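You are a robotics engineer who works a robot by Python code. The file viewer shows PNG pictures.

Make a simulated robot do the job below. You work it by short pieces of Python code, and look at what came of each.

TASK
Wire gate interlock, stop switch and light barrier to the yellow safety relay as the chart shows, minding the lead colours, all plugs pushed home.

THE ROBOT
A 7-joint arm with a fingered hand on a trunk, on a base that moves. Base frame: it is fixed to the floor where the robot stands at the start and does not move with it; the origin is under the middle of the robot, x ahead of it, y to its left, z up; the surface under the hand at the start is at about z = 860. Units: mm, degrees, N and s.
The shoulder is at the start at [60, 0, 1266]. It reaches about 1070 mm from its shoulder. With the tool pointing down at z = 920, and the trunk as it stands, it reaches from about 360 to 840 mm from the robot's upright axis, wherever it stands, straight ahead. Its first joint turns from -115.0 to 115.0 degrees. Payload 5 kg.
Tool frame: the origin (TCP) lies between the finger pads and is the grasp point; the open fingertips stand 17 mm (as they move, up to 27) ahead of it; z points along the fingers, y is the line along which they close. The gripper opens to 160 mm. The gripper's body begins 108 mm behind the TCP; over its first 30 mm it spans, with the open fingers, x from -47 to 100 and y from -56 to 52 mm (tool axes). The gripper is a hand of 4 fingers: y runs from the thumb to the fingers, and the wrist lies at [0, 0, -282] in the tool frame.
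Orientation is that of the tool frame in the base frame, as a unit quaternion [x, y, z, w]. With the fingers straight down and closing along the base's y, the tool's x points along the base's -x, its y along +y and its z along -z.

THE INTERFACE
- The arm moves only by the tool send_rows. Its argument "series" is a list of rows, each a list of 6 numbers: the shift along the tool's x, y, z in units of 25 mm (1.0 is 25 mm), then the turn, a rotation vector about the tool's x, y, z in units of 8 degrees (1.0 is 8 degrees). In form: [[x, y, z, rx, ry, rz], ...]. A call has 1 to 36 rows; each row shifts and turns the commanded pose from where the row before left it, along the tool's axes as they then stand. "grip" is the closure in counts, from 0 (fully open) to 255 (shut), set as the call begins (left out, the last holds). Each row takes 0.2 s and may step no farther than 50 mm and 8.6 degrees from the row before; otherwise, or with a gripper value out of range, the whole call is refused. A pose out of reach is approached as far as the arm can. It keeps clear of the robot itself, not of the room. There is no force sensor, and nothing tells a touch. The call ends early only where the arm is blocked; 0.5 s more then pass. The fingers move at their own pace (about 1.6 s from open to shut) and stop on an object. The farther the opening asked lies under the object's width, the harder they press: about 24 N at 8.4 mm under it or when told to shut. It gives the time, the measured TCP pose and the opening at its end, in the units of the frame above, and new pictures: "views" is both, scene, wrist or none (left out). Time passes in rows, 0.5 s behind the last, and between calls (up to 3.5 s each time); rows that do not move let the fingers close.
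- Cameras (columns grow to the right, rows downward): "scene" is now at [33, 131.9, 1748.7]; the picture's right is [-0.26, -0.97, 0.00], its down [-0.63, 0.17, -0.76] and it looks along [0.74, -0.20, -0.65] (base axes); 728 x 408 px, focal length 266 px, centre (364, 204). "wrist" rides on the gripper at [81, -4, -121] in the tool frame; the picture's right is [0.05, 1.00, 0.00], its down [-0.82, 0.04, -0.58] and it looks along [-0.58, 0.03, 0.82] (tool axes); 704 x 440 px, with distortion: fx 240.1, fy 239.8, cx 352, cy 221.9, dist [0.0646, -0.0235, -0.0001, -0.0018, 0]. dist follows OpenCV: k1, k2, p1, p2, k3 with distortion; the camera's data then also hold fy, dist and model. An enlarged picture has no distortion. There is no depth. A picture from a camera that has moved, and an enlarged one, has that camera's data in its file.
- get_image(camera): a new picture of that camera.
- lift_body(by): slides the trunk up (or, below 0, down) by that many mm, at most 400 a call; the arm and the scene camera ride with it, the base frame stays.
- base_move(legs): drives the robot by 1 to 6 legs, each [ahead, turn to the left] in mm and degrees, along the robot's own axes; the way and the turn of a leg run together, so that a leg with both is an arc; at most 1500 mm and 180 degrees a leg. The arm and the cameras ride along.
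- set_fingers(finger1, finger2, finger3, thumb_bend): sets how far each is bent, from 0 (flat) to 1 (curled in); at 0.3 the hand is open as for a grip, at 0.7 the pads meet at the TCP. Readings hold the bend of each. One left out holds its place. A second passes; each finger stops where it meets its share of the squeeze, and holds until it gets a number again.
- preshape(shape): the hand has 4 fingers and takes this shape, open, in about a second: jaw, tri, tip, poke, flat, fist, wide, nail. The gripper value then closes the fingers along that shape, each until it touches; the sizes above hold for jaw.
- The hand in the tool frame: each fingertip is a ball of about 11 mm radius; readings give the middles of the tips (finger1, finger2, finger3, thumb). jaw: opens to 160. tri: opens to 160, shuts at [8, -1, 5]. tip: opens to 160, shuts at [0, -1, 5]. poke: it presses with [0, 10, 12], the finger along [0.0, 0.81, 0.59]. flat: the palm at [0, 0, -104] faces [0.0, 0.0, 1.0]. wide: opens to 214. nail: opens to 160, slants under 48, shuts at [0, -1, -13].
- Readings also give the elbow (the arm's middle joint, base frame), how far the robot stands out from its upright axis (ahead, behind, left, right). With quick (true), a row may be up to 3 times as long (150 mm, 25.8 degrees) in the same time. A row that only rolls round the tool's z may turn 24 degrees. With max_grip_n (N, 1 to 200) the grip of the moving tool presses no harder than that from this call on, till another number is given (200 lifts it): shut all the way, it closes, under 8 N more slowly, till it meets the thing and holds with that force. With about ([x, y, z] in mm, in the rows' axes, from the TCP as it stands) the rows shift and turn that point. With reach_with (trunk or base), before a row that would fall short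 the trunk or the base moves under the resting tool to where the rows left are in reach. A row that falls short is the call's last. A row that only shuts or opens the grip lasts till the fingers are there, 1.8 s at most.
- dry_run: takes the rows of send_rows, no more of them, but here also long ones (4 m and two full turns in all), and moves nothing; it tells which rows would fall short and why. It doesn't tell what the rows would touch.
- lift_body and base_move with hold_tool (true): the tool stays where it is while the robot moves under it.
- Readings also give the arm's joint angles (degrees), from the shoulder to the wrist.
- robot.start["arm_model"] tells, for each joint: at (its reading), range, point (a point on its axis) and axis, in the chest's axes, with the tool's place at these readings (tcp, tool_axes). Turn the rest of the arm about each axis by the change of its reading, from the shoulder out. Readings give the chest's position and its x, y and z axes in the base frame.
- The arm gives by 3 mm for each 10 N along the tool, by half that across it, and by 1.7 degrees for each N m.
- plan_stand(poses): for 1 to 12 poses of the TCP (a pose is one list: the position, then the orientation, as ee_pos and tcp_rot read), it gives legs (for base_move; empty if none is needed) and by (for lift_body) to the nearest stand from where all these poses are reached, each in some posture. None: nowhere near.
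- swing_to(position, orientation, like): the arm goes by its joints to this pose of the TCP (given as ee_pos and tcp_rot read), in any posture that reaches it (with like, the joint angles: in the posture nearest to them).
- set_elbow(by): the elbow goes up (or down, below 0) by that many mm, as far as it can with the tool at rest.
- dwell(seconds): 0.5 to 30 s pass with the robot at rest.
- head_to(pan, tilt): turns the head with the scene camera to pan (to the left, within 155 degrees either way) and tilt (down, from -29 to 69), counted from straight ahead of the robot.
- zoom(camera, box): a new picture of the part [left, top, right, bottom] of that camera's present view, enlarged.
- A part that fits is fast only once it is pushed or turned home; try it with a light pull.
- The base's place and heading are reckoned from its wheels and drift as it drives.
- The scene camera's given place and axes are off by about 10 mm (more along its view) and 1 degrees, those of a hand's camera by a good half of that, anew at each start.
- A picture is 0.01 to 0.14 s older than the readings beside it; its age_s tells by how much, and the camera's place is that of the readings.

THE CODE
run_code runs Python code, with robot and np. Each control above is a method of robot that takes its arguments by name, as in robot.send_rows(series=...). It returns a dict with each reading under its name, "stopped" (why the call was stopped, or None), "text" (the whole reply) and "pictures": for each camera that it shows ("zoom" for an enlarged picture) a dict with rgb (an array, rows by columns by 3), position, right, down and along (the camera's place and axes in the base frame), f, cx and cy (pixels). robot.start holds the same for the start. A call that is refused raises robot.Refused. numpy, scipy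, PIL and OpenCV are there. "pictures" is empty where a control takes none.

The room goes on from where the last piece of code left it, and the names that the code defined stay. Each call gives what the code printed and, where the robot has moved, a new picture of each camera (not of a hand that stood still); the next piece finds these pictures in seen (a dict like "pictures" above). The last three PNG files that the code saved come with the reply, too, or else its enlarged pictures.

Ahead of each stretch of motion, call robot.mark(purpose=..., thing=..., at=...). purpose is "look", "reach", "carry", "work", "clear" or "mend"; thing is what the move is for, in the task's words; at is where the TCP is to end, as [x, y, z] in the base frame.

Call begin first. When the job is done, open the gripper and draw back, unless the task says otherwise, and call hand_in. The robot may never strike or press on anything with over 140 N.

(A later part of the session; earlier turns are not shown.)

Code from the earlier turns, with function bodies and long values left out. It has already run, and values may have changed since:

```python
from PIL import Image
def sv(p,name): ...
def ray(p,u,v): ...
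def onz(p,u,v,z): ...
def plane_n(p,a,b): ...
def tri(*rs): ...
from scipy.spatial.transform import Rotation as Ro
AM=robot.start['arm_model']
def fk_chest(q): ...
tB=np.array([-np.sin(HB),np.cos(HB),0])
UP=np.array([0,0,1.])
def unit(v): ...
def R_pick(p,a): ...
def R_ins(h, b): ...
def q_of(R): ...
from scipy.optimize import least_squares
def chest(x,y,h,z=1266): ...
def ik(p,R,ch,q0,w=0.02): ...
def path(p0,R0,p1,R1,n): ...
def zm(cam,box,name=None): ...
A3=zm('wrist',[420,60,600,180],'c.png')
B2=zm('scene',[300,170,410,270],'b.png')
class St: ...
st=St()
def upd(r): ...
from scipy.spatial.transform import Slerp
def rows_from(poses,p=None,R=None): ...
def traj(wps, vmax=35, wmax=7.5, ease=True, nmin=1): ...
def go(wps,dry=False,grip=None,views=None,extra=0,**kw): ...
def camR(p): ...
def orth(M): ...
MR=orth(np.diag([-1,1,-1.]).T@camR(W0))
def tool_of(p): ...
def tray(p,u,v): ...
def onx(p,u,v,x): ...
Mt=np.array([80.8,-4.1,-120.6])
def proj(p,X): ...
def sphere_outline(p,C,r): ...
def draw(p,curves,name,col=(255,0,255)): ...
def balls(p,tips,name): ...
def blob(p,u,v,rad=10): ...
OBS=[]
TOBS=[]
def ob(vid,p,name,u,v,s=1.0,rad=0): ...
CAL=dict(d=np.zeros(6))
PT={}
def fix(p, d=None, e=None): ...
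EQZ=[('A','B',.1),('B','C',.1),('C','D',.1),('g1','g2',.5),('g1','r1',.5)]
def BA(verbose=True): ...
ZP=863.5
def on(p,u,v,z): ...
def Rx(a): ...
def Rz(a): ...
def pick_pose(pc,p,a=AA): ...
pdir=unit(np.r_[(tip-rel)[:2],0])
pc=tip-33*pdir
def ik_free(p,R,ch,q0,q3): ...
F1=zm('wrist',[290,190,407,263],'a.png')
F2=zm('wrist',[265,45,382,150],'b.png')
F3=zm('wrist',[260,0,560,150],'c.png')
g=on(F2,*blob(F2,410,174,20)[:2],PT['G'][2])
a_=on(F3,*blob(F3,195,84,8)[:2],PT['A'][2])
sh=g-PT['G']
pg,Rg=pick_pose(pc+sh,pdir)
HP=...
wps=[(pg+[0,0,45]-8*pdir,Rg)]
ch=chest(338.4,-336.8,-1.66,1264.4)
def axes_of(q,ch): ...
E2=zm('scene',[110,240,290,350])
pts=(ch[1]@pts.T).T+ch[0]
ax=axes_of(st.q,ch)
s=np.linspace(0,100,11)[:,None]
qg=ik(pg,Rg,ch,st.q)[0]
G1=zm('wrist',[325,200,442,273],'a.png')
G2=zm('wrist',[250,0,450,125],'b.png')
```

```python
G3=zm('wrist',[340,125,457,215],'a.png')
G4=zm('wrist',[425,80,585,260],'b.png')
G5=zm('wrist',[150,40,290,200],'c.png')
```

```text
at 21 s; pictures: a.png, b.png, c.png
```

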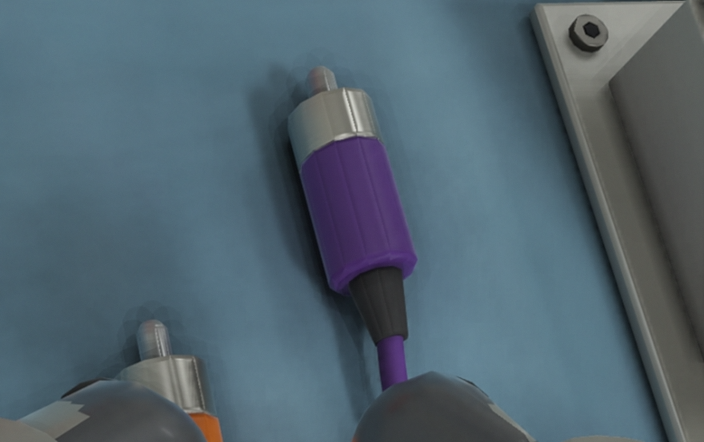

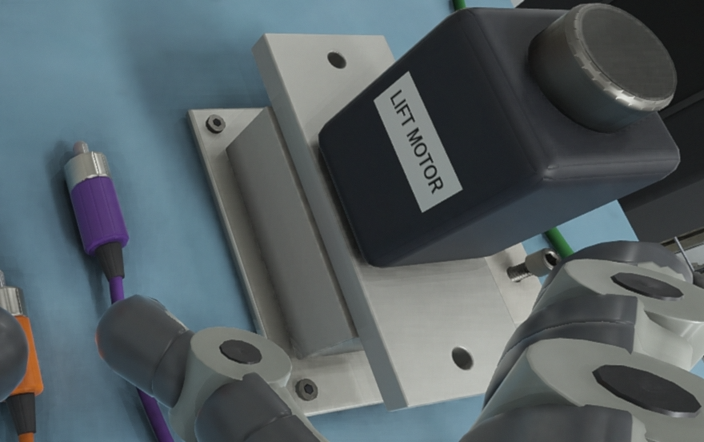

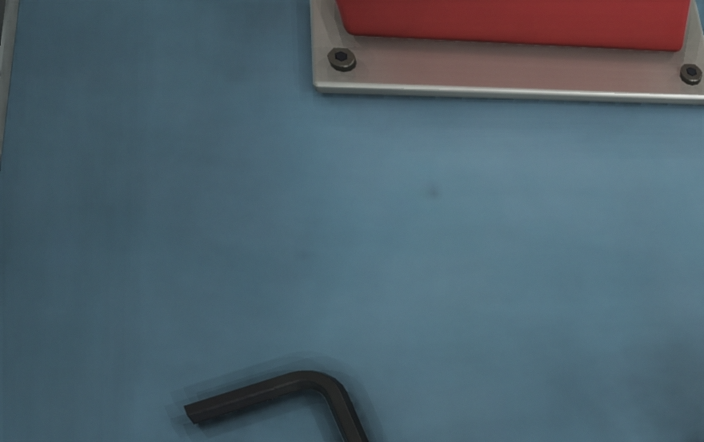

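```python
GRP={2:0,4:0}   # view -> stand; the present stand is the reference
STAND=dict(cur=1,piv={0:np.array([270.,-335,0])})
def BA(verbose=True):
    names=sorted({o[2] for o in OBS});vids=sorted({o[0] for o in OBS})
    for v in vids: GRP.setdefault(v,STAND['cur'])
    gs=sorted({g for g in GRP.values() if g!=STAND['cur']});ng=len(gs)
    X0=[]
    for n in names:
        if n in PT: X0.append(PT[n]);continue
        os_=[o for o in OBS if o[2]==n]
        X0.append(tri(*[ray(fix(o[1]),o[3],o[4]) for o in os_])[0] if len({o[0] for o in os_})>1 else onz(fix(os_[0][1]),os_[0][3],os_[0][4],897))
    X0=np.array(X0);nv=len(vids)
    Rc=np.array([orth(camR(o[1])) for o in OBS]);Pc=np.array([o[1]['position'] for o in OBS]);vi=np.array([vids.index(o[0]) for o in OBS]);pi=np.array([names.index(o[2]) for o in OBS])
    gi=np.array([gs.index(GRP[o[0]]) if GRP[o[0]] in gs else ng for o in OBS]);piv=np.array([300.,-335,0])
    xy=np.array([[(o[3]-o[1]['cx'])/o[1]['f'],(o[4]-o[1]['cy'])/o[1]['f']] for o in OBS]);wt=np.array([o[1]['f']/o[5] for o in OBS])
    k0=6+6*nv+3*ng
    def f(x):
        d=x[:6];E=x[6:6+6*nv].reshape(-1,6);Gs=np.vstack([x[6+6*nv:k0].reshape(-1,3),np.zeros(3)]);X=x[k0:].reshape(-1,3)
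        dR=Ro.from_rotvec(np.radians(d[3:])).as_matrix();ER=Ro.from_rotvec(np.radians(E[:,3:])).as_matrix();GR=Ro.from_rotvec(np.outer(np.radians(Gs[:,2]),UP)).as_matrix()
        pos=Pc+Rc@d[:3]+E[vi,:3];R=GR[gi]@ER[vi]@Rc@dR
        pos=np.einsum('nij,nj->ni',GR[gi],pos-piv)+piv+np.c_[Gs[gi,:2],np.zeros(len(gi))]
        c=np.einsum('nij,ni->nj',R,X[pi]-pos)
        res=[((c[:,:2]/c[:,2:]-xy)*wt[:,None]).ravel(),d[:3]/5,d[3:]/0.5,(E[:,:3]/0.4).ravel(),(E[:,3:]/0.07).ravel(),((X-X0)/60).ravel(),(Gs[:-1]/[3,3,.3]).ravel()]
        for p,t,u,v,s in TOBS:
            c=(MR@dR).T@(t-Mt-MR@d[:3]);res.append((c[:2]-c[2]*np.array([(u-p['cx'])/p['f'],(v-p['cy'])/p['f']]))/s)
        res.append([(X[names.index(a),2]-X[names.index(b),2])/s for a,b,s in EQZ if a in names and b in names])
        return np.concatenate(res)
    s=least_squares(f,np.r_[CAL['d'],np.zeros(6*nv+3*ng),X0.ravel()],loss='soft_l1',f_scale=2)
    cov=np.linalg.inv(s.jac.T@s.jac);sd=np.sqrt(np.diag(cov))
    CAL['d']=s.x[:6];CAL['E']={v:s.x[6+6*i:12+6*i] for i,v in enumerate(vids)}
    for i,n in enumerate(names): PT[n]=s.x[k0+3*i:][:3]
    if verbose:
        print('mount',s.x[:6].round(2),'+-',sd[:6].round(2),'cost',round(s.cost,1),'n',len(OBS),'stands',s.x[6+6*nv:k0].round(2))
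        for i,n in enumerate(names):
            if verbose is True or n in verbose: print(' ',n,PT[n].round(1),sd[k0+3*i:][:3].round(1),np.abs(s.fun[:2*len(OBS)].reshape(-1,2)[pi==i]).max().round(1))
        print({v:e.round(2).tolist() for v,e in list(CAL['E'].items())[-4:]})
ob(5,F2,'G',410,174,.7,20);ob(5,F3,'A',195,84,.5,8);ob(5,F3,'B',198,40,.5,8);ob(5,F2,'g1',516,376,1.5);ob(5,F2,'g2',168,355,1.5);ob(5,F2,'r1',523,79,1.5)
ob(6,G2,'g1',329.5,233,1.2);ob(6,G5,'g2',341,57,1.2);ob(6,G4,'mh',337,60,1.2);ob(6,G4,'mp',265,34,1.5);ob(6,G4,'mb',191,110,2)
ob(6,G3,'opin',152,333,3);ob(6,G3,'ppin',320,79,3);ob(2,A3,'ppin',104,262,2)
ob(6,G3,'prel',392,335,3);ob(5,F1,'prel',565,237,2);ob(2,A3,'prel',214,252,2)
ob(6,G1,'orel',272,340,3);ob(2,A3,'orel',292,332,2)
TOBS.append(({k:G1[k] for k in G1 if k!='rgb'},np.array([0.3,0.9,-4.0]),166,130,1.2));TOBS.append(({k:G1[k] for k in G1 if k!='rgb'},np.array([0.2,41.7,7.2]),540,108,1.2))
EQZ+=[('opin','ppin',.3)]
BA()
```

```text
mount [ 1.48 -1.46  1.07  0.54  0.11 -0.09] +- [0.65 0.61 1.52 0.12 0.14 0.27] cost 10.1 n 44 stands [ 0.14 -0.85  0.05]
  A [ 912.9 -413.4  902.4] [1.6 1.2 1.6] 0.4
  B [ 917.3 -457.5  902.4] [1.8 1.3 1.6] 0.4
  C [ 921.6 -501.5  902.4] [2.  1.5 1.6] 0.2
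  D [ 926.1 -545.5  902.4] [2.3 1.7 1.6] 0.0
  G [ 899.6 -279.5  902.4] [1.  0.9 1.5] 0.3
  L [ 956.9 -811.2  892.8] [21.7 41.9 37.3] 0.0
  S [ 943.3 -677.4  893.2] [23.5 34.9 42.9] 0.0
  g1 [ 859.8 -244.2  863. ] [0.8 1.  1.6] 0.4
  g2 [ 971.6 -232.9  863. ] [1.  1.  1.6] 0.3
  mb [ 768.6 -185.8  860.7] [0.9 1.3 1.8] 0.7
  mh [ 728.8 -183.4  895.2] [0.7 1.2 1.4] 0.4
  mp [ 757.3 -192.6  894.8] [0.8 1.2 1.5] 0.8
  opin [ 859.9 -109.4  865.7] [0.7 0.9 1.8] 0.7
  orel [855.3 -56.4 866. ] [0.9 0.9 2.3] 0.5
  ppin [ 822.3 -161.1  865.7] [0.8 1.1 1.7] 0.2
  prel [ 816.7 -108.5  866.3] [0.7 0.9 1.9] 0.6
  r1 [ 873.2 -378.8  863. ] [1.3 1.3 1.6] 0.8
{2: [0.07, 0.05, -0.02, 0.01, -0.02, -0.01], 4: [-0.07, -0.06, 0.38, -0.07, 0.0, 0.01], 5: [0.04, -0.24, 0.07, -0.02, -0.0, -0.01], 6: [-0.04, 0.26, -0.45, 0.07, -0.0, -0.0]}
at 21 s; pictures: none, as the robot has not moved
```

```python
pdir=unit(np.r_[(PT['opin']-PT['orel'])[:2],0]);pc=PT['opin']-31*pdir;pc[2]=868.6
pg,Rg=pick_pose(pc,pdir);print(pc,pg)
pg=pg-np.array([0.4,0.5,0.3])
wps=[(pg+[0,0,18]-2*pdir,Rg),(pg,Rg)]
go(wps,dry=True,vmax=12)
```

```text
[857.2117472  -78.53775267 868.6       ] [878.32666838 -79.9752191  865.69590053]
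6 every row is in reach
fingertips at the last pose, as now bent (base frame): [[760.0, -69.0, 921.0], [836.0, -81.0, 869.0], [758.0, -32.0, 874.0], [879.0, -78.0, 869.0]]
at 21 s; pictures: scene, wrist
```

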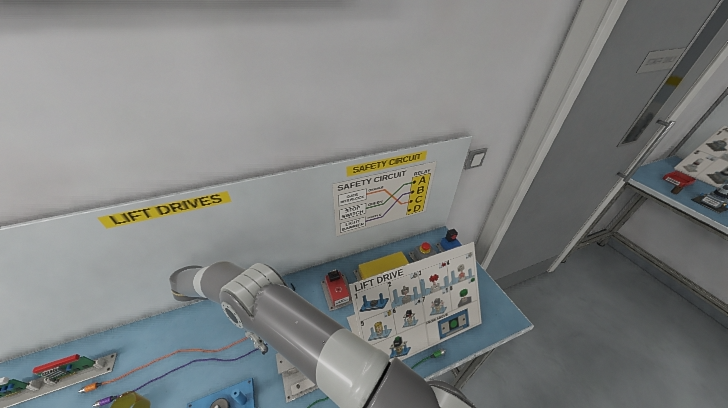

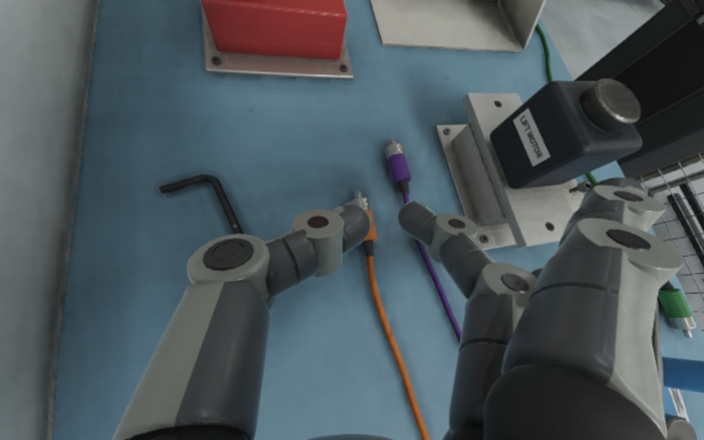

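```python
r=go(wps,vmax=12)
H1=zm('wrist',[325,160,442,270],'a.png');print(tool_of(H1)[0]-st.cp)
```

```text
t 22.2 pos [880.8 -81.2 870.2] err [ 2.9 -0.7  4.8] rot err [ 0.05 -0.2   0.05] q [ -40.3   86.3    7.3   42.4  -77.5  125.1 -169.5] 
 bend [0.0, 0.54, 0.01, 0.78] tips [[29.5, 127.3, -16.2], [0.4, 41.7, 7.2], [-30.8, 126.3, -17.2], [-0.3, 2.9, -5.1]] w 113.2 elbow [699.5, -91.1, 1249.7]
[1.88609431 0.13885956 6.54872688]
at 22 s; pictures: scene, wrist, a.png
```

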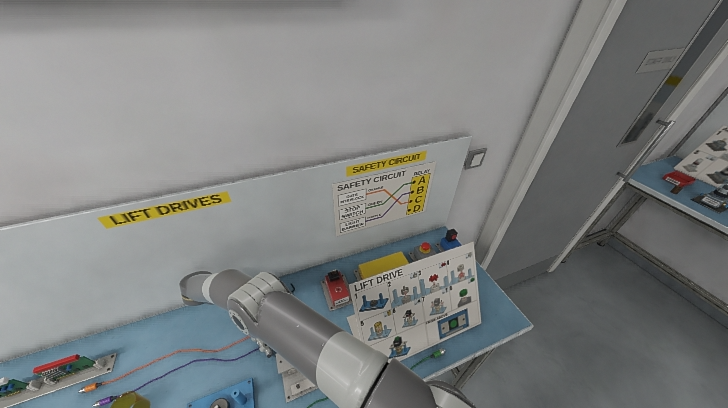

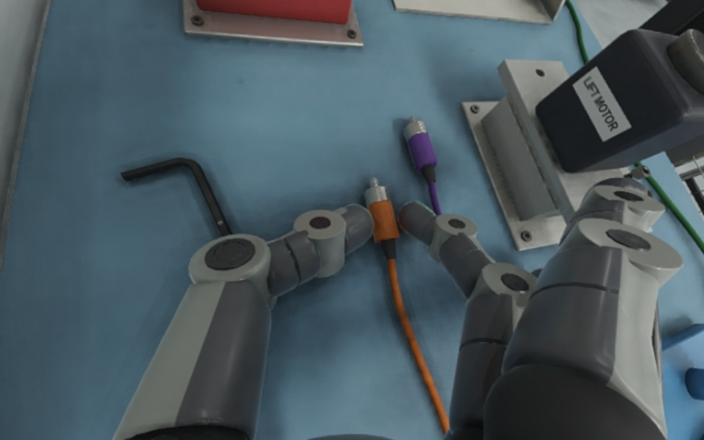

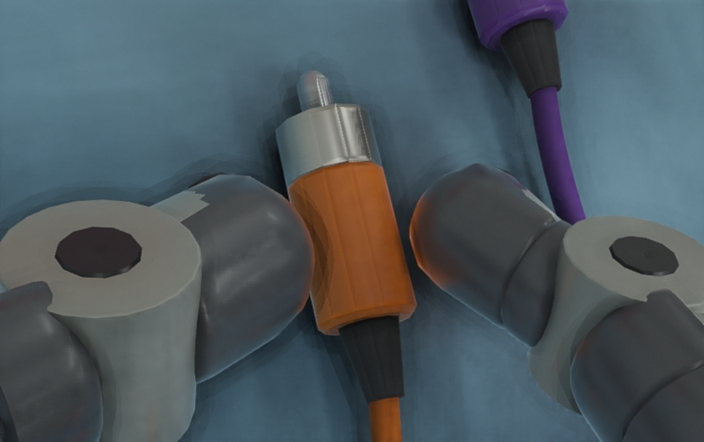

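```python
H2=zm('wrist',[385,50,565,255],'a.png')
H3=zm('wrist',[170,0,380,70],'b.png')
H4=zm('wrist',[375,105,492,178],'c.png')
```

```text
at 22 s; pictures: a.png, b.png, c.png
```

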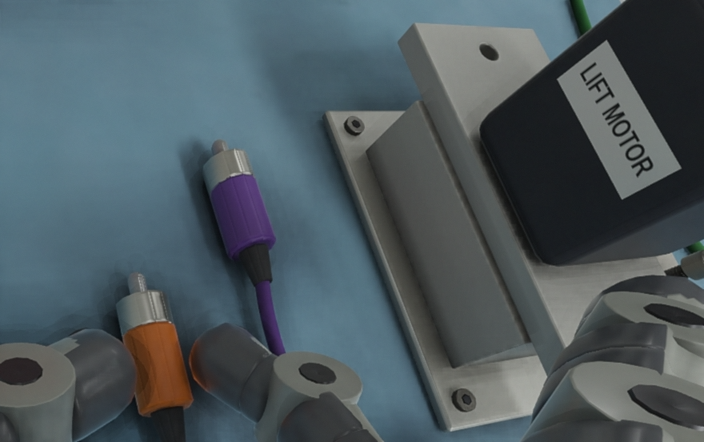

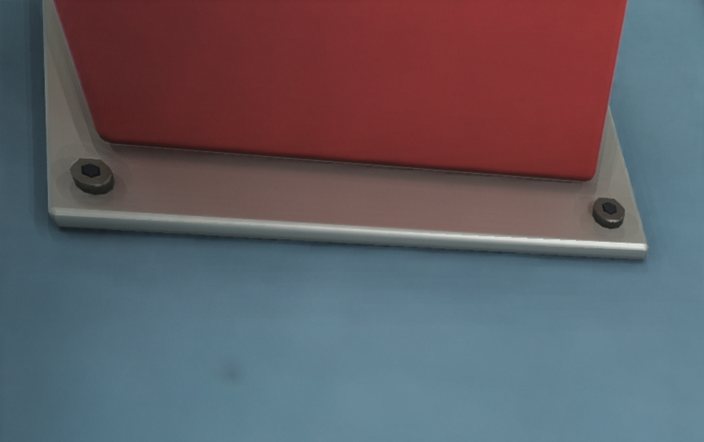

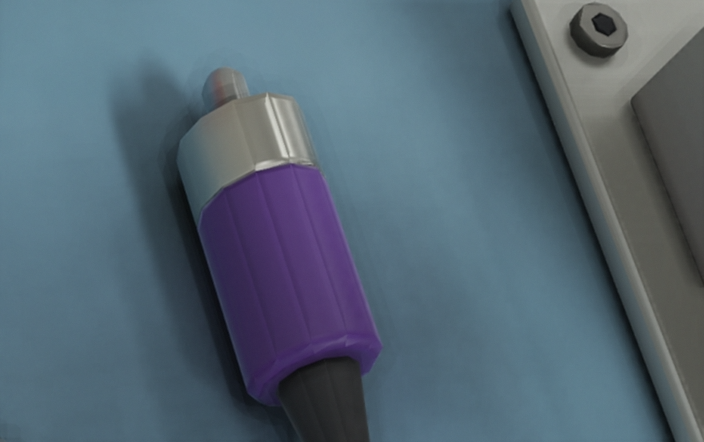

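```python
ob(7,H3,'g1',609,208.5,1.2);ob(7,H3,'g2',91,170.5,1.2);ob(7,H2,'mh',489,52,1.2);ob(7,H2,'mp',414,23,1.5);ob(7,H2,'mb',327,111,2)
ob(7,H4,'ppin',225,91,3);ob(7,H2,'prel',262,279,2)
ob(7,H4,'ms1',603,23,1.2);ob(6,G3,'ms1',591,29,1.2);ob(7,H2,'ms2',466,397,1.2);ob(6,G4,'ms2',308,388,1.2)
EQZ+=[('ms1','ms2',.3)]
BA()
tp,R=tool_of(H1);e=CAL['E'][7]
print([(tp+e[:3]+R@np.array(t)).round(1) for t in r['fingertips']])
print('orange now',on(H1,315,87,PT['ppin'][2]),on(H1,385,396,PT['ppin'][2]))
```

```text
mount [ 1.3  -1.4   1.58  0.59  0.21 -0.08] +- [0.64 0.6  1.47 0.12 0.13 0.27] cost 15.2 n 55 stands [ 0.06 -0.29  0.03]
  A [ 912.1 -412.   903.4] [1.5 1.1 1.5] 0.5
  B [ 916.5 -455.9  903.4] [1.7 1.2 1.5] 0.5
  C [ 920.7 -499.8  903.4] [1.9 1.3 1.5] 0.0
  D [ 925.1 -543.5  903.4] [2.2 1.5 1.5] 0.0
  G [ 898.9 -278.7  903.2] [0.9 0.8 1.4] 0.3
  L [ 956.9 -810.1  891.5] [21.6 41.8 37.4] 0.0
  S [ 943.3 -676.2  892.2] [23.5 34.8 42.9] 0.0
  g1 [ 859.2 -243.4  864.1] [0.7 0.9 1.5] 0.2
  g2 [ 970.5 -232.2  864.2] [0.9 0.9 1.6] 0.6
  mb [ 768.5 -185.3  861.8] [0.8 1.2 1.6] 0.8
  mh [ 728.7 -182.8  896.1] [0.6 1.2 1.3] 0.6
  mp [ 757.2 -191.9  895.9] [0.7 1.1 1.4] 0.9
  ms1 [ 759.8 -177.6  864.8] [1.9 2.  2.3] 0.5
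  ms2 [749.  -66.9 864.8] [2.1 1.1 2.3] 0.3
  opin [ 859.5 -109.2  866.5] [0.7 0.9 1.6] 0.6
  orel [855.1 -56.4 867.2] [0.9 0.8 2.2] 0.8
  ppin [ 821.9 -160.3  866.5] [0.7 1.1 1.6] 0.8
  prel [ 816.6 -108.5  867.2] [0.7 0.9 1.7] 0.8
  r1 [ 872.6 -377.6  864.1] [1.2 1.1 1.5] 0.8
{4: [-0.12, -0.1, 0.55, -0.08, 0.01, 0.02], 5: [0.03, -0.23, 0.09, -0.03, -0.01, -0.02], 6: [-0.28, 0.38, -0.06, 0.04, 0.01, -0.04], 7: [0.24, -0.12, -0.5, 0.04, -0.0, 0.06]}
[array([760.6, -68.6, 925.6]), array([837.8, -80.6, 874.5]), array([758.8, -31.1, 878.4]), array([878.3, -75.9, 874.7])]
orange now [ 858.50878568 -108.71545697  866.53786035] [854.40924515 -56.46602949 866.53786035]
at 22 s; pictures: none, as the robot has not moved
```

```python
r=go([(st.cp+[0.5,0,3.5],st.cR)])
r=robot.set_fingers(finger2=0.68,thumb_bend=0.85);upd(r);print(r['text'])
def gap(r): return np.linalg.norm(np.array(r['fingertips'][1])-r['fingertips'][3]).round(1)
print(gap(r))
H5=zm('wrist',[325,160,442,270],'a.png');print(tool_of(H5)[0]-st.cp)
```

```text
t 22.9 pos [877.6 -78.7 873.1] err [-0.8  1.8  4.2] rot err [-0.02  0.02 -0.05] q [ -40.4   85.8    7.4   42.9  -77.3  125.3 -169.5] 
 bend [0.0, 0.54, 0.01, 0.76] tips [[29.5, 127.3, -16.2], [0.4, 41.7, 7.2], [-30.8, 126.3, -17.2], [0.1, -1.0, -1.3]] w 117.1 elbow [699.3, -93.0, 1254.3]
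time_s: 24.2
ee_pos: [877.2, -80.8, 871.9]
tcp_rot: [-0.615, 0.646, -0.233, -0.388]
gripper_width: 94.0
shape: fingers
bend: [0.0, 0.58, 0.01, 0.9]
fingertips: [[29.5, 127.3, -16.2], [0.5, 34.9, 8.7], [-30.8, 126.3, -17.2], [0.0, 22.7, -24.1]]
joint angles: [-40.3, 86.1, 7.4, 42.7, -77.3, 125.3, -169.8]
elbow: [699.7, -91.6, 1250.2]
trunk travel left (down, up): [-873.0, 117.0]
robot x, y, heading: [339.4, -338.4, -1.6]
stands out: [648.0, 302.0, 548.0, 345.0]
chest position: [339.8, -336.6, 1263.9]
chest axes: [[0.9996, -0.0288, 0.0005], [0.0288, 0.9996, 0.0], [-0.0005, 0.0, 1.0]]
head pan, tilt: [-14.9, 40.4]
35.0
[-1.62344599  0.73899546  1.84035953]
at 25 s; pictures: scene, wrist, a.png
```

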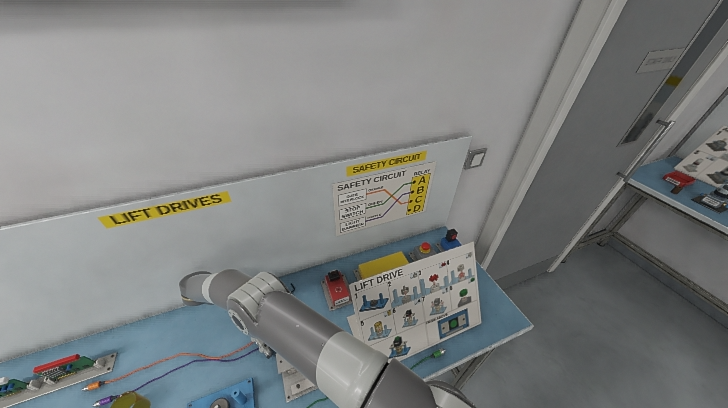

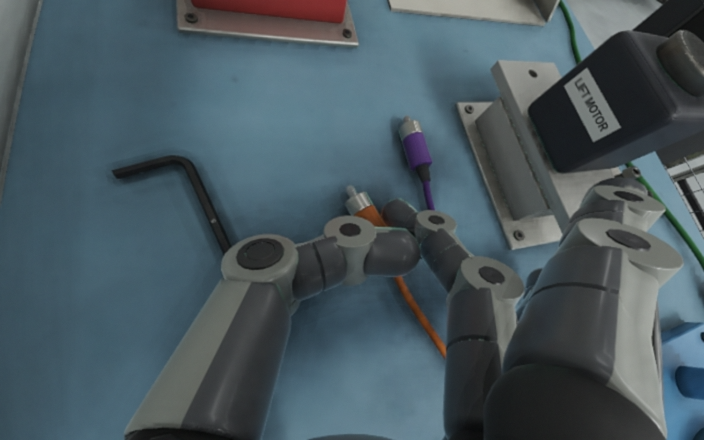

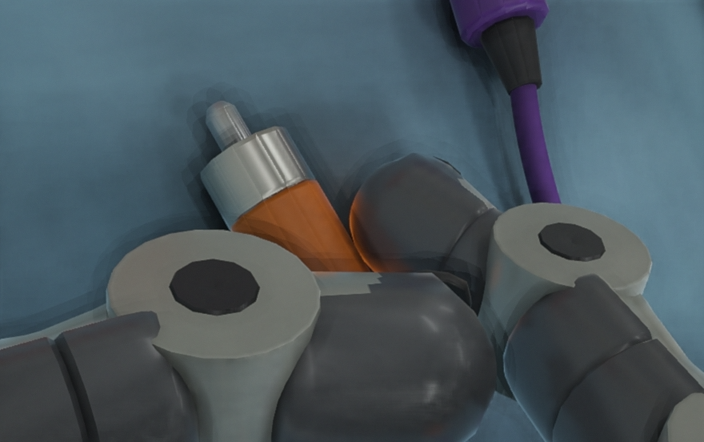

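```python
def crop(p,box,name,s=4):
    im=Image.fromarray(p['rgb']).crop(box);im.resize((im.width*s,im.height*s),Image.LANCZOS).save(name)
crop(B2,(200,230,330,370),'a.png',5)
crop(B2,(400,200,490,310),'b.png',6)
I1=zm('scene',[215,310,290,370],'c.png')
```

```text
at 25 s; pictures: a.png, b.png, c.png
```

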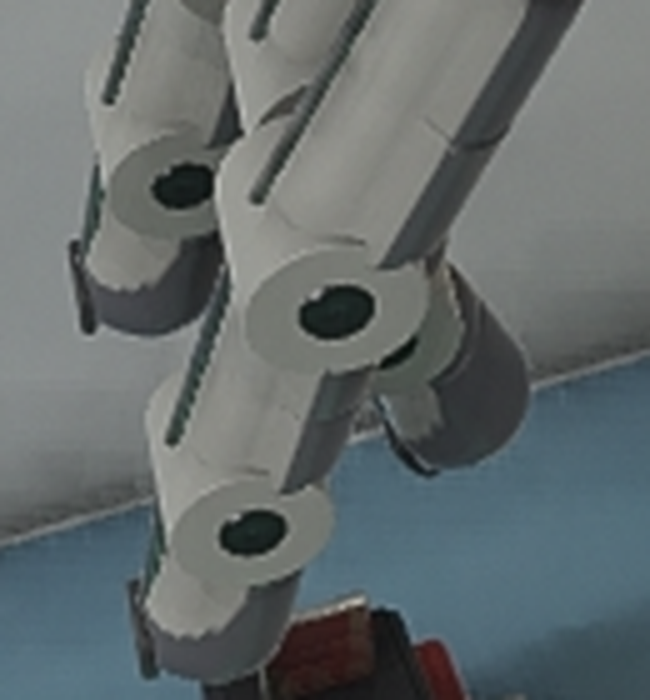

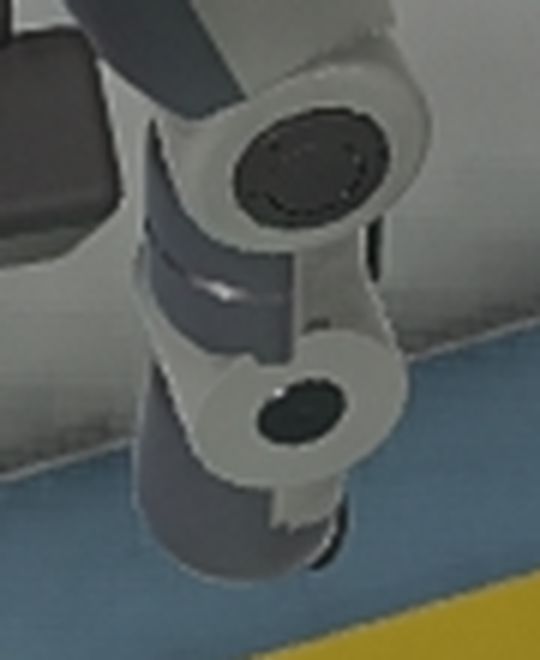

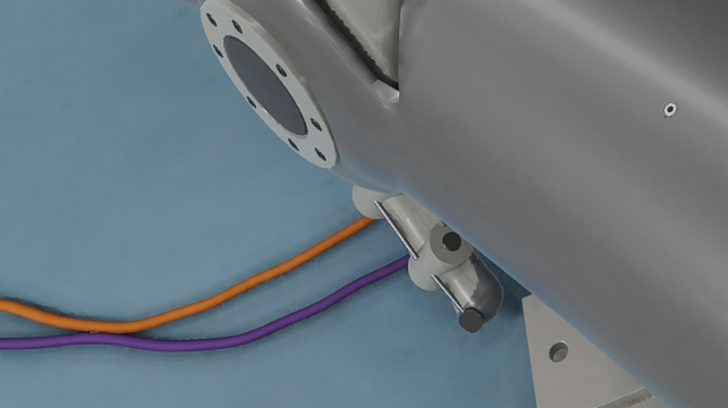

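```python
robot.mark(purpose='mend',thing='orange lead plug',at=[880,-70,925])
r=robot.set_fingers(finger2=0.53);upd(r);print(r['bend'],r['fingertips'])
Rn=R_pick(-tB,45)@Rx(-8)
r=go([(st.cp+[0,3,22],st.cR)],vmax=15)
r=go([(np.array([876,-62,935]),Rn)],vmax=15,grip=205,extra=2);print(r['shape'])
J1=zm('wrist',[290,160,465,270],'a.png')
```

```text
[0.0, 0.52, 0.01, 0.97] [[29.5, 127.3, -16.2], [-0.8, 47.5, 8.3], [-30.8, 126.3, -17.2], [-0.2, 24.2, -25.6]]
t 26.9 pos [880.6 -78.3 892.4] err [ 2.2 -0.8  1.5] rot err [-0.02 -0.13  0.03] q [ -40.4   83.1    7.1   45.3  -77.1  125.4 -169.7] 
 bend [0.0, 0.53, 0.01, 0.97] tips [[29.5, 127.3, -16.2], [-0.9, 43.8, 5.7], [-30.8, 126.3, -17.2], [-0.2, 24.2, -25.6]] w 91.4 elbow [701.9, -91.5, 1269.9]
t 28.5 pos [876.9 -62.7 936.3] err [ 0.9 -0.7  1.3] rot err [ 0.14 -0.05 -0.18] q [ -36.9   69.    15.7   65.   -75.8  109.2 -155.1] 
 bend [0.01, 0.62, 0.01, 0.62] tips [[30.1, 125.1, -15.0], [-0.2, 27.1, 6.3], [-30.1, 125.3, -15.3], [-0.1, -28.1, 3.6]] w 32.4 elbow [697.3, -112.6, 1365.8]
tip
at 29 s; pictures: scene, wrist, a.png
```

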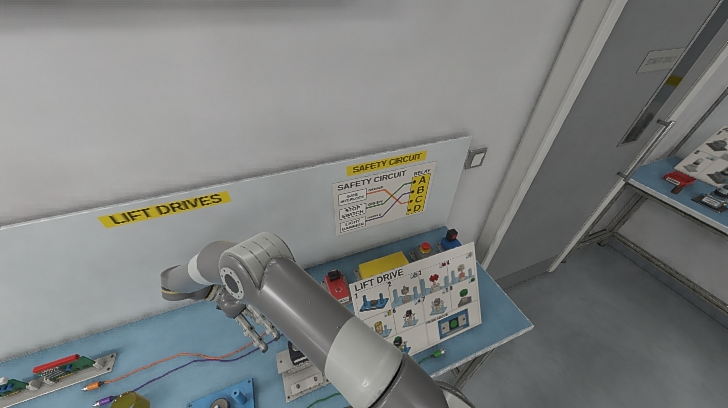

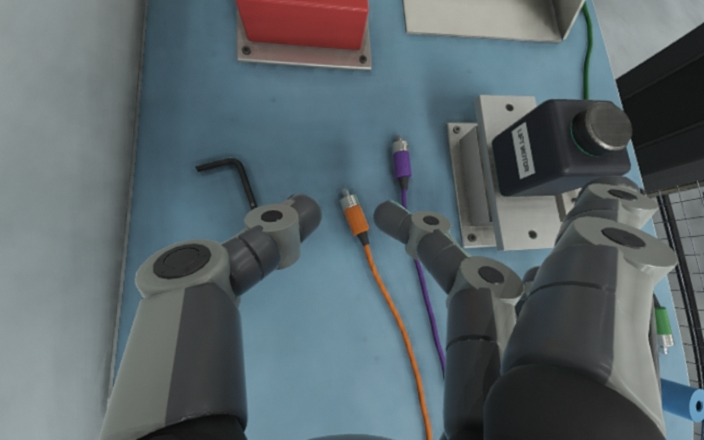

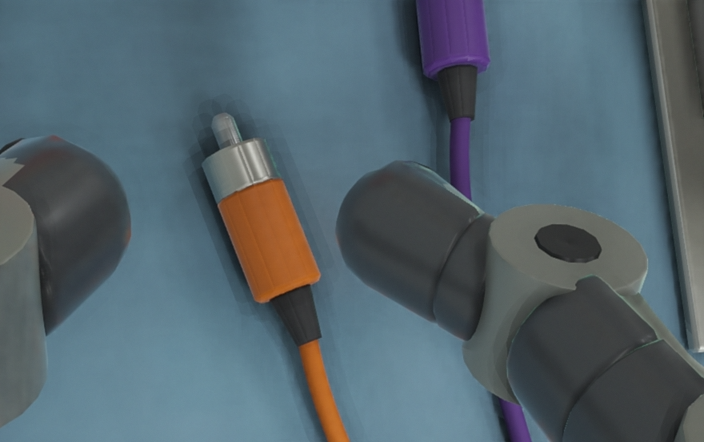

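```python
ZP=867.3
o1=on(J1,223,124,ZP);o2=on(J1,309,339,ZP);pd=unit(o1-o2);print(o1,o2,np.linalg.norm(o1-o2),np.degrees(np.arctan2(pd[1],pd[0])))
print('purple cable',[on(J1,*uv,862).round() for uv in [(460,150),(512,420)]])
def hd(a): return np.array([np.cos(np.radians(a)),np.sin(np.radians(a)),0])
CT=np.array([0,-0.7,5.0])
def pick_pose(pc,p,a=45,roll=8):
    R=R_pick(p,a)@Rx(-roll);return np.array(pc)-R@CT,R
HP=dict(f1=[30,125,-15],f3=[-30,125,-15],f2=[0,23,6.3],th=[0,-24,3.7],body=[-47,-56,-108],wrist=[0,0,-282])
pc=o1-31*pd;pc[2]=874.5
for h in (-70,-78,-84):
    pg,Rg=pick_pose(pc,hd(h));print(h,{k:(pg+Rg@np.array(v)).round().tolist() for k,v in HP.items()},ik(pg,Rg,ch,st.q)[0].round())
W8=seen['wrist']
tp,R=tool_of(W8)
def onxf(p,u,v,x):
    tp,R=tool_of(p);o,d=ray(fix(p),u,v);o=R.T@(o-tp);d=R.T@d;return (o+d*(x-o[0])/d[0]).round(1)
print('f2 DIP',onxf(J1,568,243,11.5),'thumb DIP',onxf(W8,271,216,11.5))
```

```text
[ 873.07557282 -101.18845626  867.3       ] [851.94527987 -53.71696489 867.3       ] 51.96182995665412 -66.00541611224467
purple cable [array([ 816., -101.,  862.]), array([803., -38., 862.])]
-70 {'f1': [744.0, -110.0, 922.0], 'f3': [730.0, -70.0, 880.0], 'f2': [838.0, -80.0, 876.0], 'th': [883.0, -66.0, 873.0], 'body': [890.0, 52.0, 915.0], 'wrist': [829.0, 129.0, 1076.0]} [ -37.   70.   18.   76.  -81.   95. -147.]
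-78 {'f1': [740.0, -93.0, 922.0], 'f3': [732.0, -52.0, 880.0], 'f2': [837.0, -76.0, 876.0], 'th': [884.0, -69.0, 873.0], 'body': [907.0, 46.0, 915.0], 'wrist': [857.0, 132.0, 1076.0]} [ -37.   72.   17.   70.  -78.  100. -148.]
-84 {'f1': [739.0, -80.0, 922.0], 'f3': [734.0, -38.0, 880.0], 'f2': [837.0, -74.0, 876.0], 'th': [884.0, -72.0, 873.0], 'body': [919.0, 41.0, 915.0], 'wrist': [878.0, 131.0, 1076.0]} [ -37.   74.   17.   66.  -76.  104. -149.]
f2 DIP [ 11.5  43.  -13.6] thumb DIP [ 11.5 -40.  -15.8]
at 29 s; pictures: none, as the robot has not moved
```

```python
robot.mark(purpose='reach',thing='orange lead plug',at=[858,-68,877])
pc=o1-32*pd+[-2,0,0];pc[2]=873.8
pg,Rg=pick_pose(pc,hd(-87),48,6);print({k:(pg+Rg@np.array(v)).round().tolist() for k,v in HP.items()})
OFF=np.array([1.0,-0.5,1.2])
r=go([(pg-OFF+[0,8,24],Rg),(pg-OFF,Rg)],vmax=14,grip=210)
K1=zm('wrist',[295,160,412,270],'a.png');print(tool_of(K1)[0]-st.cp)
```

```text
{'f1': [735.0, -74.0, 918.0], 'f3': [733.0, -34.0, 874.0], 'f2': [834.0, -72.0, 875.0], 'th': [881.0, -72.0, 873.0], 'body': [919.0, 42.0, 910.0], 'wrist': [876.0, 141.0, 1065.0]}
t 30.2 pos [859.1 -66.  878.6] err [2.4 1.7 2.6] rot err [-0.08 -0.63 -0.31] q [ -39.1   75.4   14.4   62.9  -76.   107.3 -148.6] 
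 bend [0.01, 0.63, 0.02, 0.63] tips [[30.0, 124.3, -13.6], [-0.2, 24.2, 6.2], [-29.9, 123.5, -13.9], [-0.6, -26.4, 4.1]] w 29.0 elbow [696.9, -97.4, 1325.9]
[1.47551503 2.25608258 3.6434771 ]
at 30 s; pictures: scene, wrist, a.png
```

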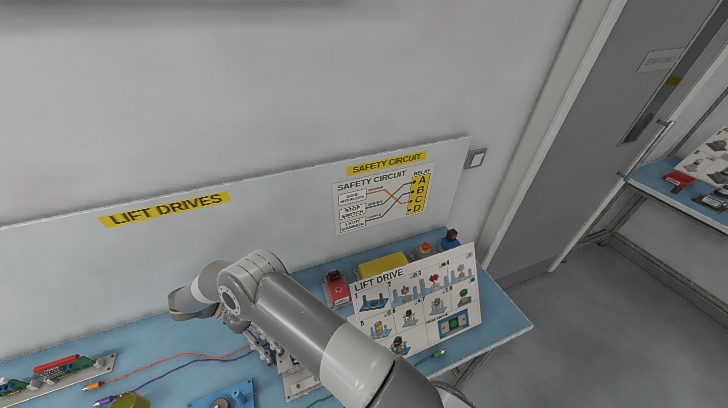

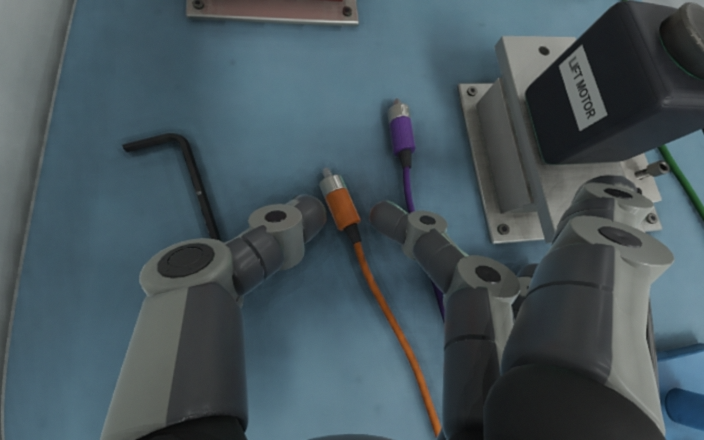

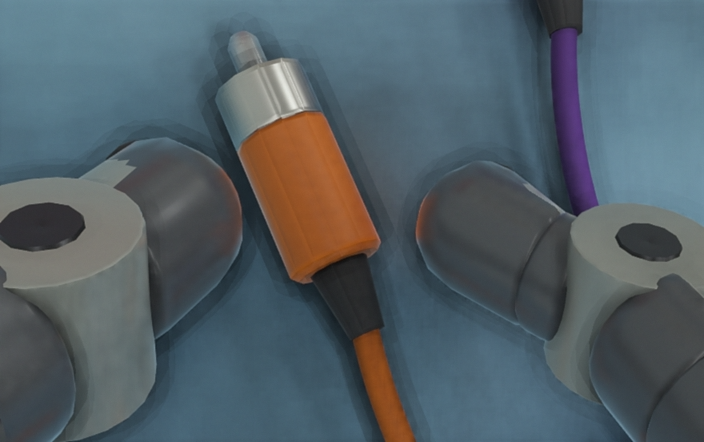

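```python
r=go([(st.cp+[0,-5,0.5],st.cR)])
r=robot.send_rows(series=[[0]*6],grip=255,max_grip_n=10);upd(r);print(r['text'],gap(r))
K2=zm('wrist',[295,160,412,270],'a.png');print(tool_of(K2)[0]-st.cp)
```

```text
t 30.8 pos [858.2 -70.3 879.3] err [1.5 2.4 2.8] rot err [-0.1  -0.83  0.05] q [ -38.7   74.8   14.6   64.4  -75.9  106.2 -147.5] 
 bend [0.01, 0.63, 0.02, 0.63] tips [[30.0, 124.3, -13.6], [-0.2, 24.2, 6.2], [-29.9, 123.5, -13.9], [-0.3, -25.2, 2.9]] w 28.9 elbow [699.8, -99.1, 1326.3]
time_s: 32.1
ee_pos: [859.4, -73.1, 878.9]
tcp_rot: [-0.644, 0.645, -0.268, -0.311]
gripper_width: 13.6
shape: tip
bend: [0.04, 0.69, 0.04, 0.66]
fingertips: [[30.2, 120.8, -10.7], [0.2, 12.4, 5.4], [-30.1, 120.5, -10.5], [0.1, -18.5, 2.9]]
joint angles: [-38.6, 74.8, 14.5, 64.3, -75.9, 106.3, -147.6]
elbow: [698.7, -100.0, 1329.1]
joints allow a turn about the tool's z of: [360.0, -20.0]
trunk travel left (down, up): [-873.0, 117.0]
robot x, y, heading: [339.5, -338.4, -1.7]
stands out: [592.0, 302.0, 550.0, 345.0]
chest position: [339.0, -336.3, 1263.1]
chest axes: [[0.9996, -0.0291, 0.0001], [0.0291, 0.9996, 0.0], [-0.0001, 0.0, 1.0]]
head pan, tilt: [-14.9, 40.4] 31.0
[0.46424323 1.65331543 1.49575249]
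at 32 s; pictures: scene, wrist, a.png
```

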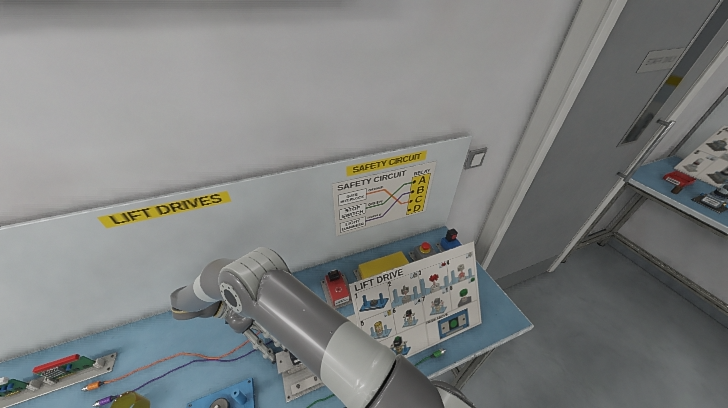

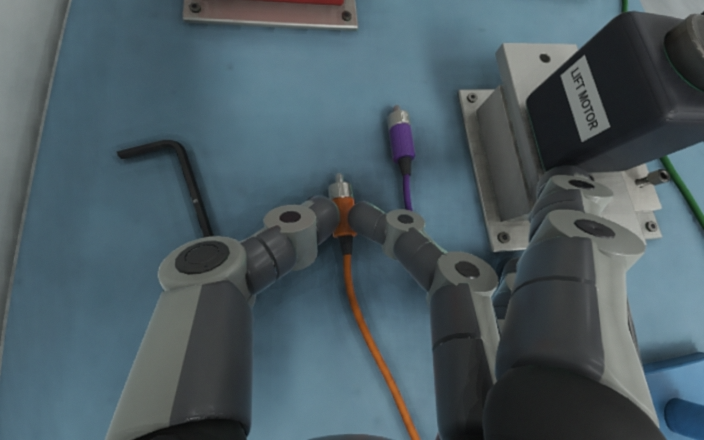

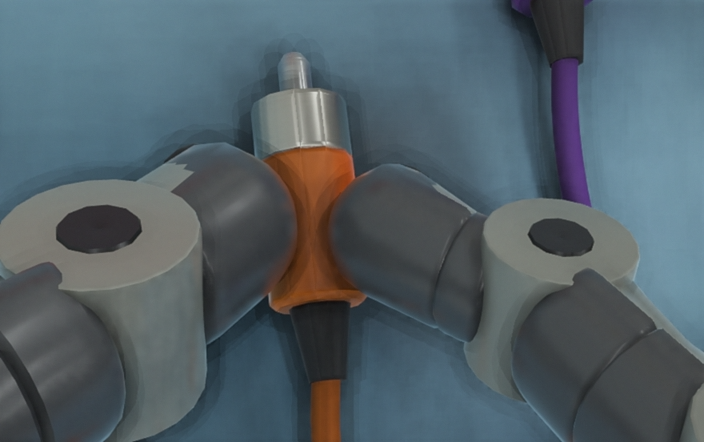

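```python
robot.mark(purpose='carry',thing='orange lead plug',at=[860,-65,905])
r=go([(st.cp+[2,6,24],st.cR)],vmax=8,ease=False);print(gap(r))
K3=zm('wrist',[295,160,412,270],'a.png')
```

```text
t 33.7 pos [858.5 -68.1 900.8] err [-0.2 -1.4  0.3] rot err [-0.07 -0.2  -0.14] q [ -38.9   72.5   14.3   65.2  -75.5  108.  -149.6] 
 bend [0.05, 0.71, 0.06, 0.69] tips [[30.3, 121.3, -11.9], [0.0, 8.1, 6.3], [-30.0, 119.0, -8.7], [-0.4, -13.7, 3.9]] w 0.1 elbow [693.5, -102.6, 1341.7]
21.9
at 34 s; pictures: scene, wrist, a.png
```

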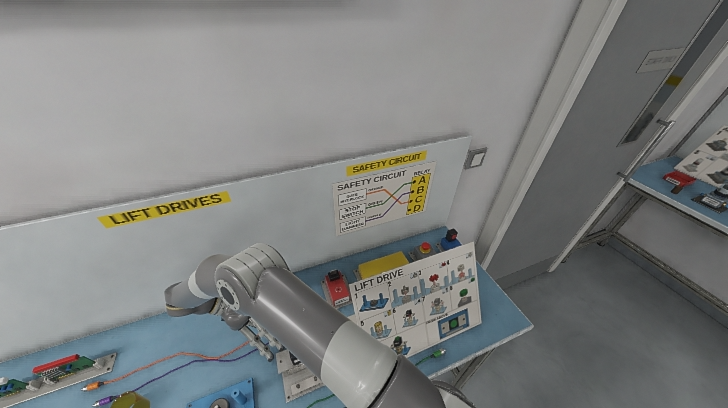

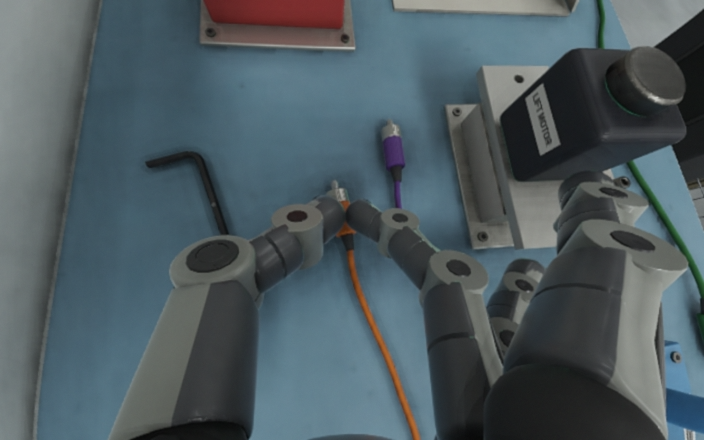

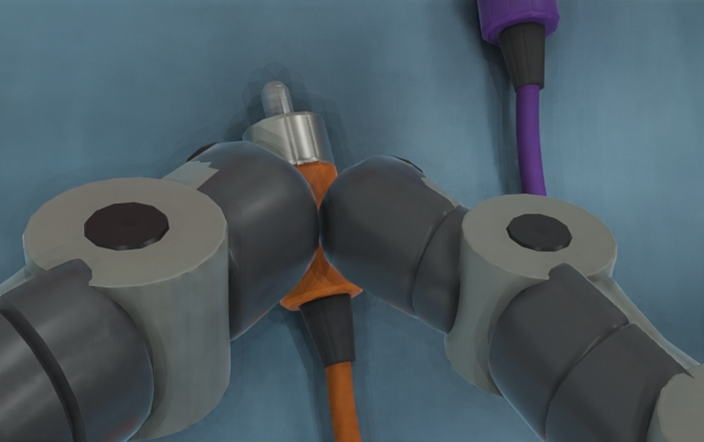

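```python
o1=on(K3,275,92,ZP);o2=on(K3,341,361,ZP);pd=unit(o1-o2);print(o1,o2,np.linalg.norm(o1-o2),np.degrees(np.arctan2(pd[1],pd[0])))
W9=seen['wrist'];print('key',[on(W9,*uv,862).round() for uv in [(148,164),(197,156),(224,235)]])
pc=o1-30*pd
Rv=R_pick(-pd,0)
Rm=R_pick(hd(-175),15)
robot.mark(purpose='mend',thing='orange lead plug',at=[float(pc[0]),float(pc[1]),950])
wps=[(st.cp+[8,10,45],Slerp([0,1],Ro.from_matrix([st.cR,Rm]))(0.12).as_matrix()),([868,-55,1010],Rm),(np.r_[pc[:2],960],Rv)]
poses=go(wps,dry=True)
q=st.q
for p,R in poses:
    q,e,pts=ik(p,R,ch,q);print(q.round(),round(e,1),(p+R@[30,122,-12]).round(),(p+R@[-30,122,-12]).round())
```

```text
[ 866.26308749 -103.79272305  867.3       ] [853.18421808 -52.77657079 867.3       ] 52.665972092359034 -75.62091882128595
key [array([ 998., -113.,  862.]), array([ 968., -121.,  862.]), array([942., -62., 862.])]
25 every row is in reach
fingertips at the last pose, as now bent (base frame): [[969.0, -16.0, 973.0], [867.0, -73.0, 955.0], [982.0, -75.0, 970.0], [846.0, -79.0, 957.0]]
[ -38.   71.   14.   64.  -75.  110. -150.] 0.0 [741. -64. 955.] [742. -23. 911.]
[ -37.   69.   14.   62.  -72.  113. -148.] 0.0 [745. -45. 977.] [753.  -4. 935.]
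[ -35.   68.   15.   63.  -70.  113. -143.] 0.0 [746. -32. 985.] [760.  10. 944.]
[ -33.   66.   16.   63.  -67.  112. -138.] 0.0 [749. -19. 991.] [770.  23. 953.]
[ -31.   64.   17.   65.  -64.  110. -132.] 0.0 [753.  -6. 997.] [780.  34. 961.]
[ -29.   62.   19.   66.  -60.  108. -125.] 0.0 [ 759.    7. 1003.] [792.  44. 969.]
[ -26.   60.   20.   69.  -56.  105. -119.] 0.0 [ 767.   19. 1008.] [805.  53. 977.]
[ -24.   58.   21.   71.  -52.  101. -112.] 0.0 [ 775.   29. 1012.] [818.  60. 984.]
[ -22.   55.   21.   74.  -48.   96. -105.] 0.0 [ 785.   39. 1017.] [833.  66. 991.]
[-19.  53.  22.  77. -44.  91. -98.] 0.0 [ 796.   48. 1020.] [847.  69. 997.]
[-17.  51.  23.  81. -40.  85. -91.] 0.0 [ 808.   55. 1024.] [ 862.   71. 1004.]
[-15.  48.  23.  85. -36.  79. -84.] 0.0 [ 821.   61. 1027.] [ 877.   71. 1009.]
[-14.  46.  23.  88. -32.  73. -77.] 0.0 [ 834.   65. 1029.] [ 892.   69. 1014.]
[-14.  45.  22.  90. -29.  70. -70.] 0.0 [ 848.   68. 1026.] [ 907.   65. 1012.]
[-15.  44.  21.  92. -27.  67. -63.] 0.0 [ 863.   69. 1023.] [ 921.   58. 1010.]
[-16.  43.  19.  94. -25.  64. -56.] 0.0 [ 878.   68. 1019.] [ 934.   50. 1008.]
[-17.  41.  17.  95. -23.  61. -48.] 0.0 [ 893.   65. 1015.] [ 946.   39. 1005.]
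[-18.  41.  16.  97. -21.  58. -41.] 0.0 [ 907.   59. 1011.] [ 957.   27. 1002.]
[-19.  40.  14.  99. -19.  55. -33.] 0.0 [ 920.   51. 1006.] [966.  13. 999.]
[-21.  39.  12. 101. -18.  52. -26.] 0.0 [ 932.   41. 1000.] [973.  -2. 995.]
[-23.  39.   9. 102. -16.  49. -18.] 0.0 [944.  30. 994.] [979. -18. 990.]
[-25.  38.   7. 104. -15.  46. -10.] 0.0 [954.  17. 988.] [983. -36. 985.]
[-28.  38.   4. 105. -13.  44.  -3.] 0.0 [962.   2. 981.] [985. -54. 979.]
[-30.  39.   2. 106. -12.  42.   3.] 0.0 [967. -10. 975.] [985. -67. 974.]
[-31.  39.   1. 106. -12.  41.   6.] 0.0 [970. -15. 972.] [984. -73. 972.]
at 34 s; pictures: scene, wrist
```

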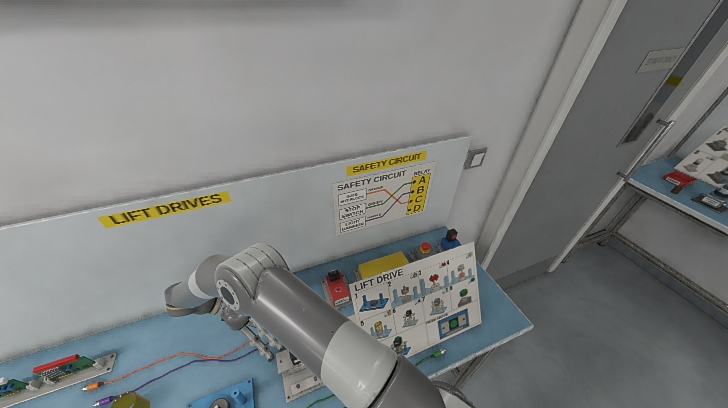

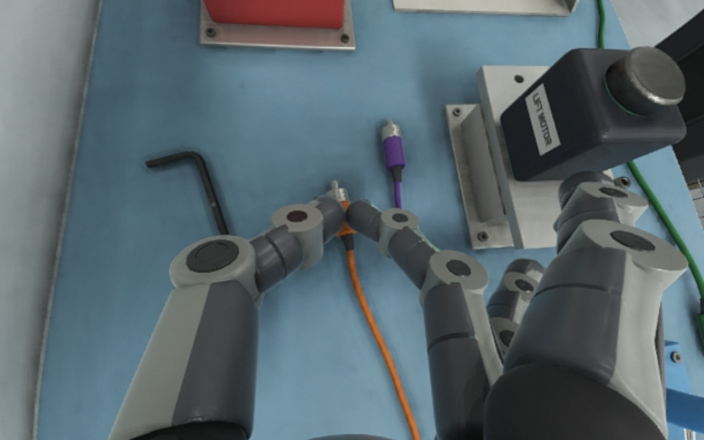

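```python
wps[-1]=(np.r_[pc[:2],980],Rv)
r=go(wps)
r=robot.preshape(shape='nail');upd(r);print(r['bend'],r['fingertips'])
L1=zm('wrist',[200,170,500,400],'a.png')
```

```text
t 39.2 pos [859.2 -76.3 980.4] err [ 0.4 -1.6  0.4] rot err [ 0.29 -0.37 -0.25] q [-27.   36.1   5.5 107.  -16.5  42.6   9. ] 
 bend [0.27, 0.71, 0.27, 0.7] tips [[29.9, 94.2, 5.3], [0.1, 6.1, 6.4], [-29.4, 93.7, 5.6], [-0.2, -11.9, 3.7]] w 0.1 elbow [632.1, -223.2, 1553.2]
[0.02, 0.32, 0.03, 0.32] [[29.9, 123.6, -14.3], [-0.3, 85.0, 8.1], [-29.8, 123.6, -13.1], [-0.2, -85.9, 7.1]]
at 40 s; pictures: scene, wrist, a.png
```

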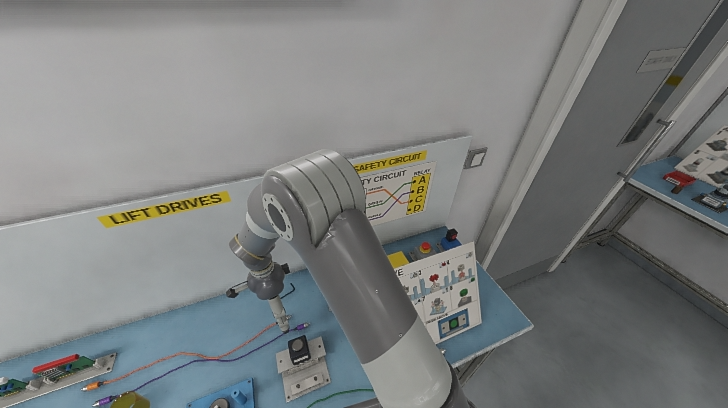

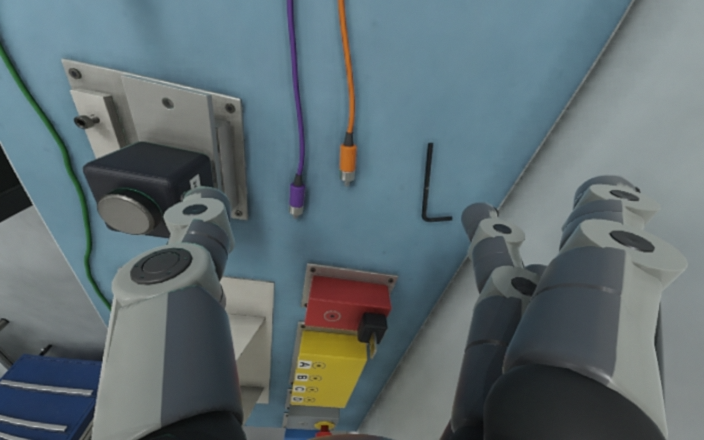

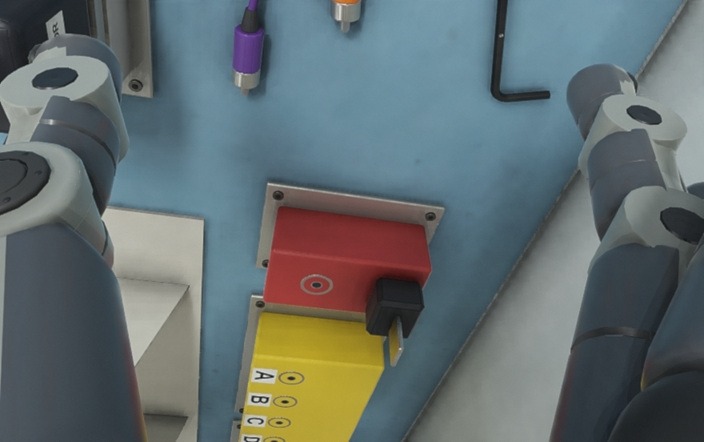

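```python
L2=zm('wrist',[270,125,387,225],'a.png')
L3=zm('wrist',[285,258,405,345],'b.png')
L4=zm('wrist',[270,350,380,440],'c.png')
```

```text
at 40 s; pictures: a.png, b.png, c.png
```

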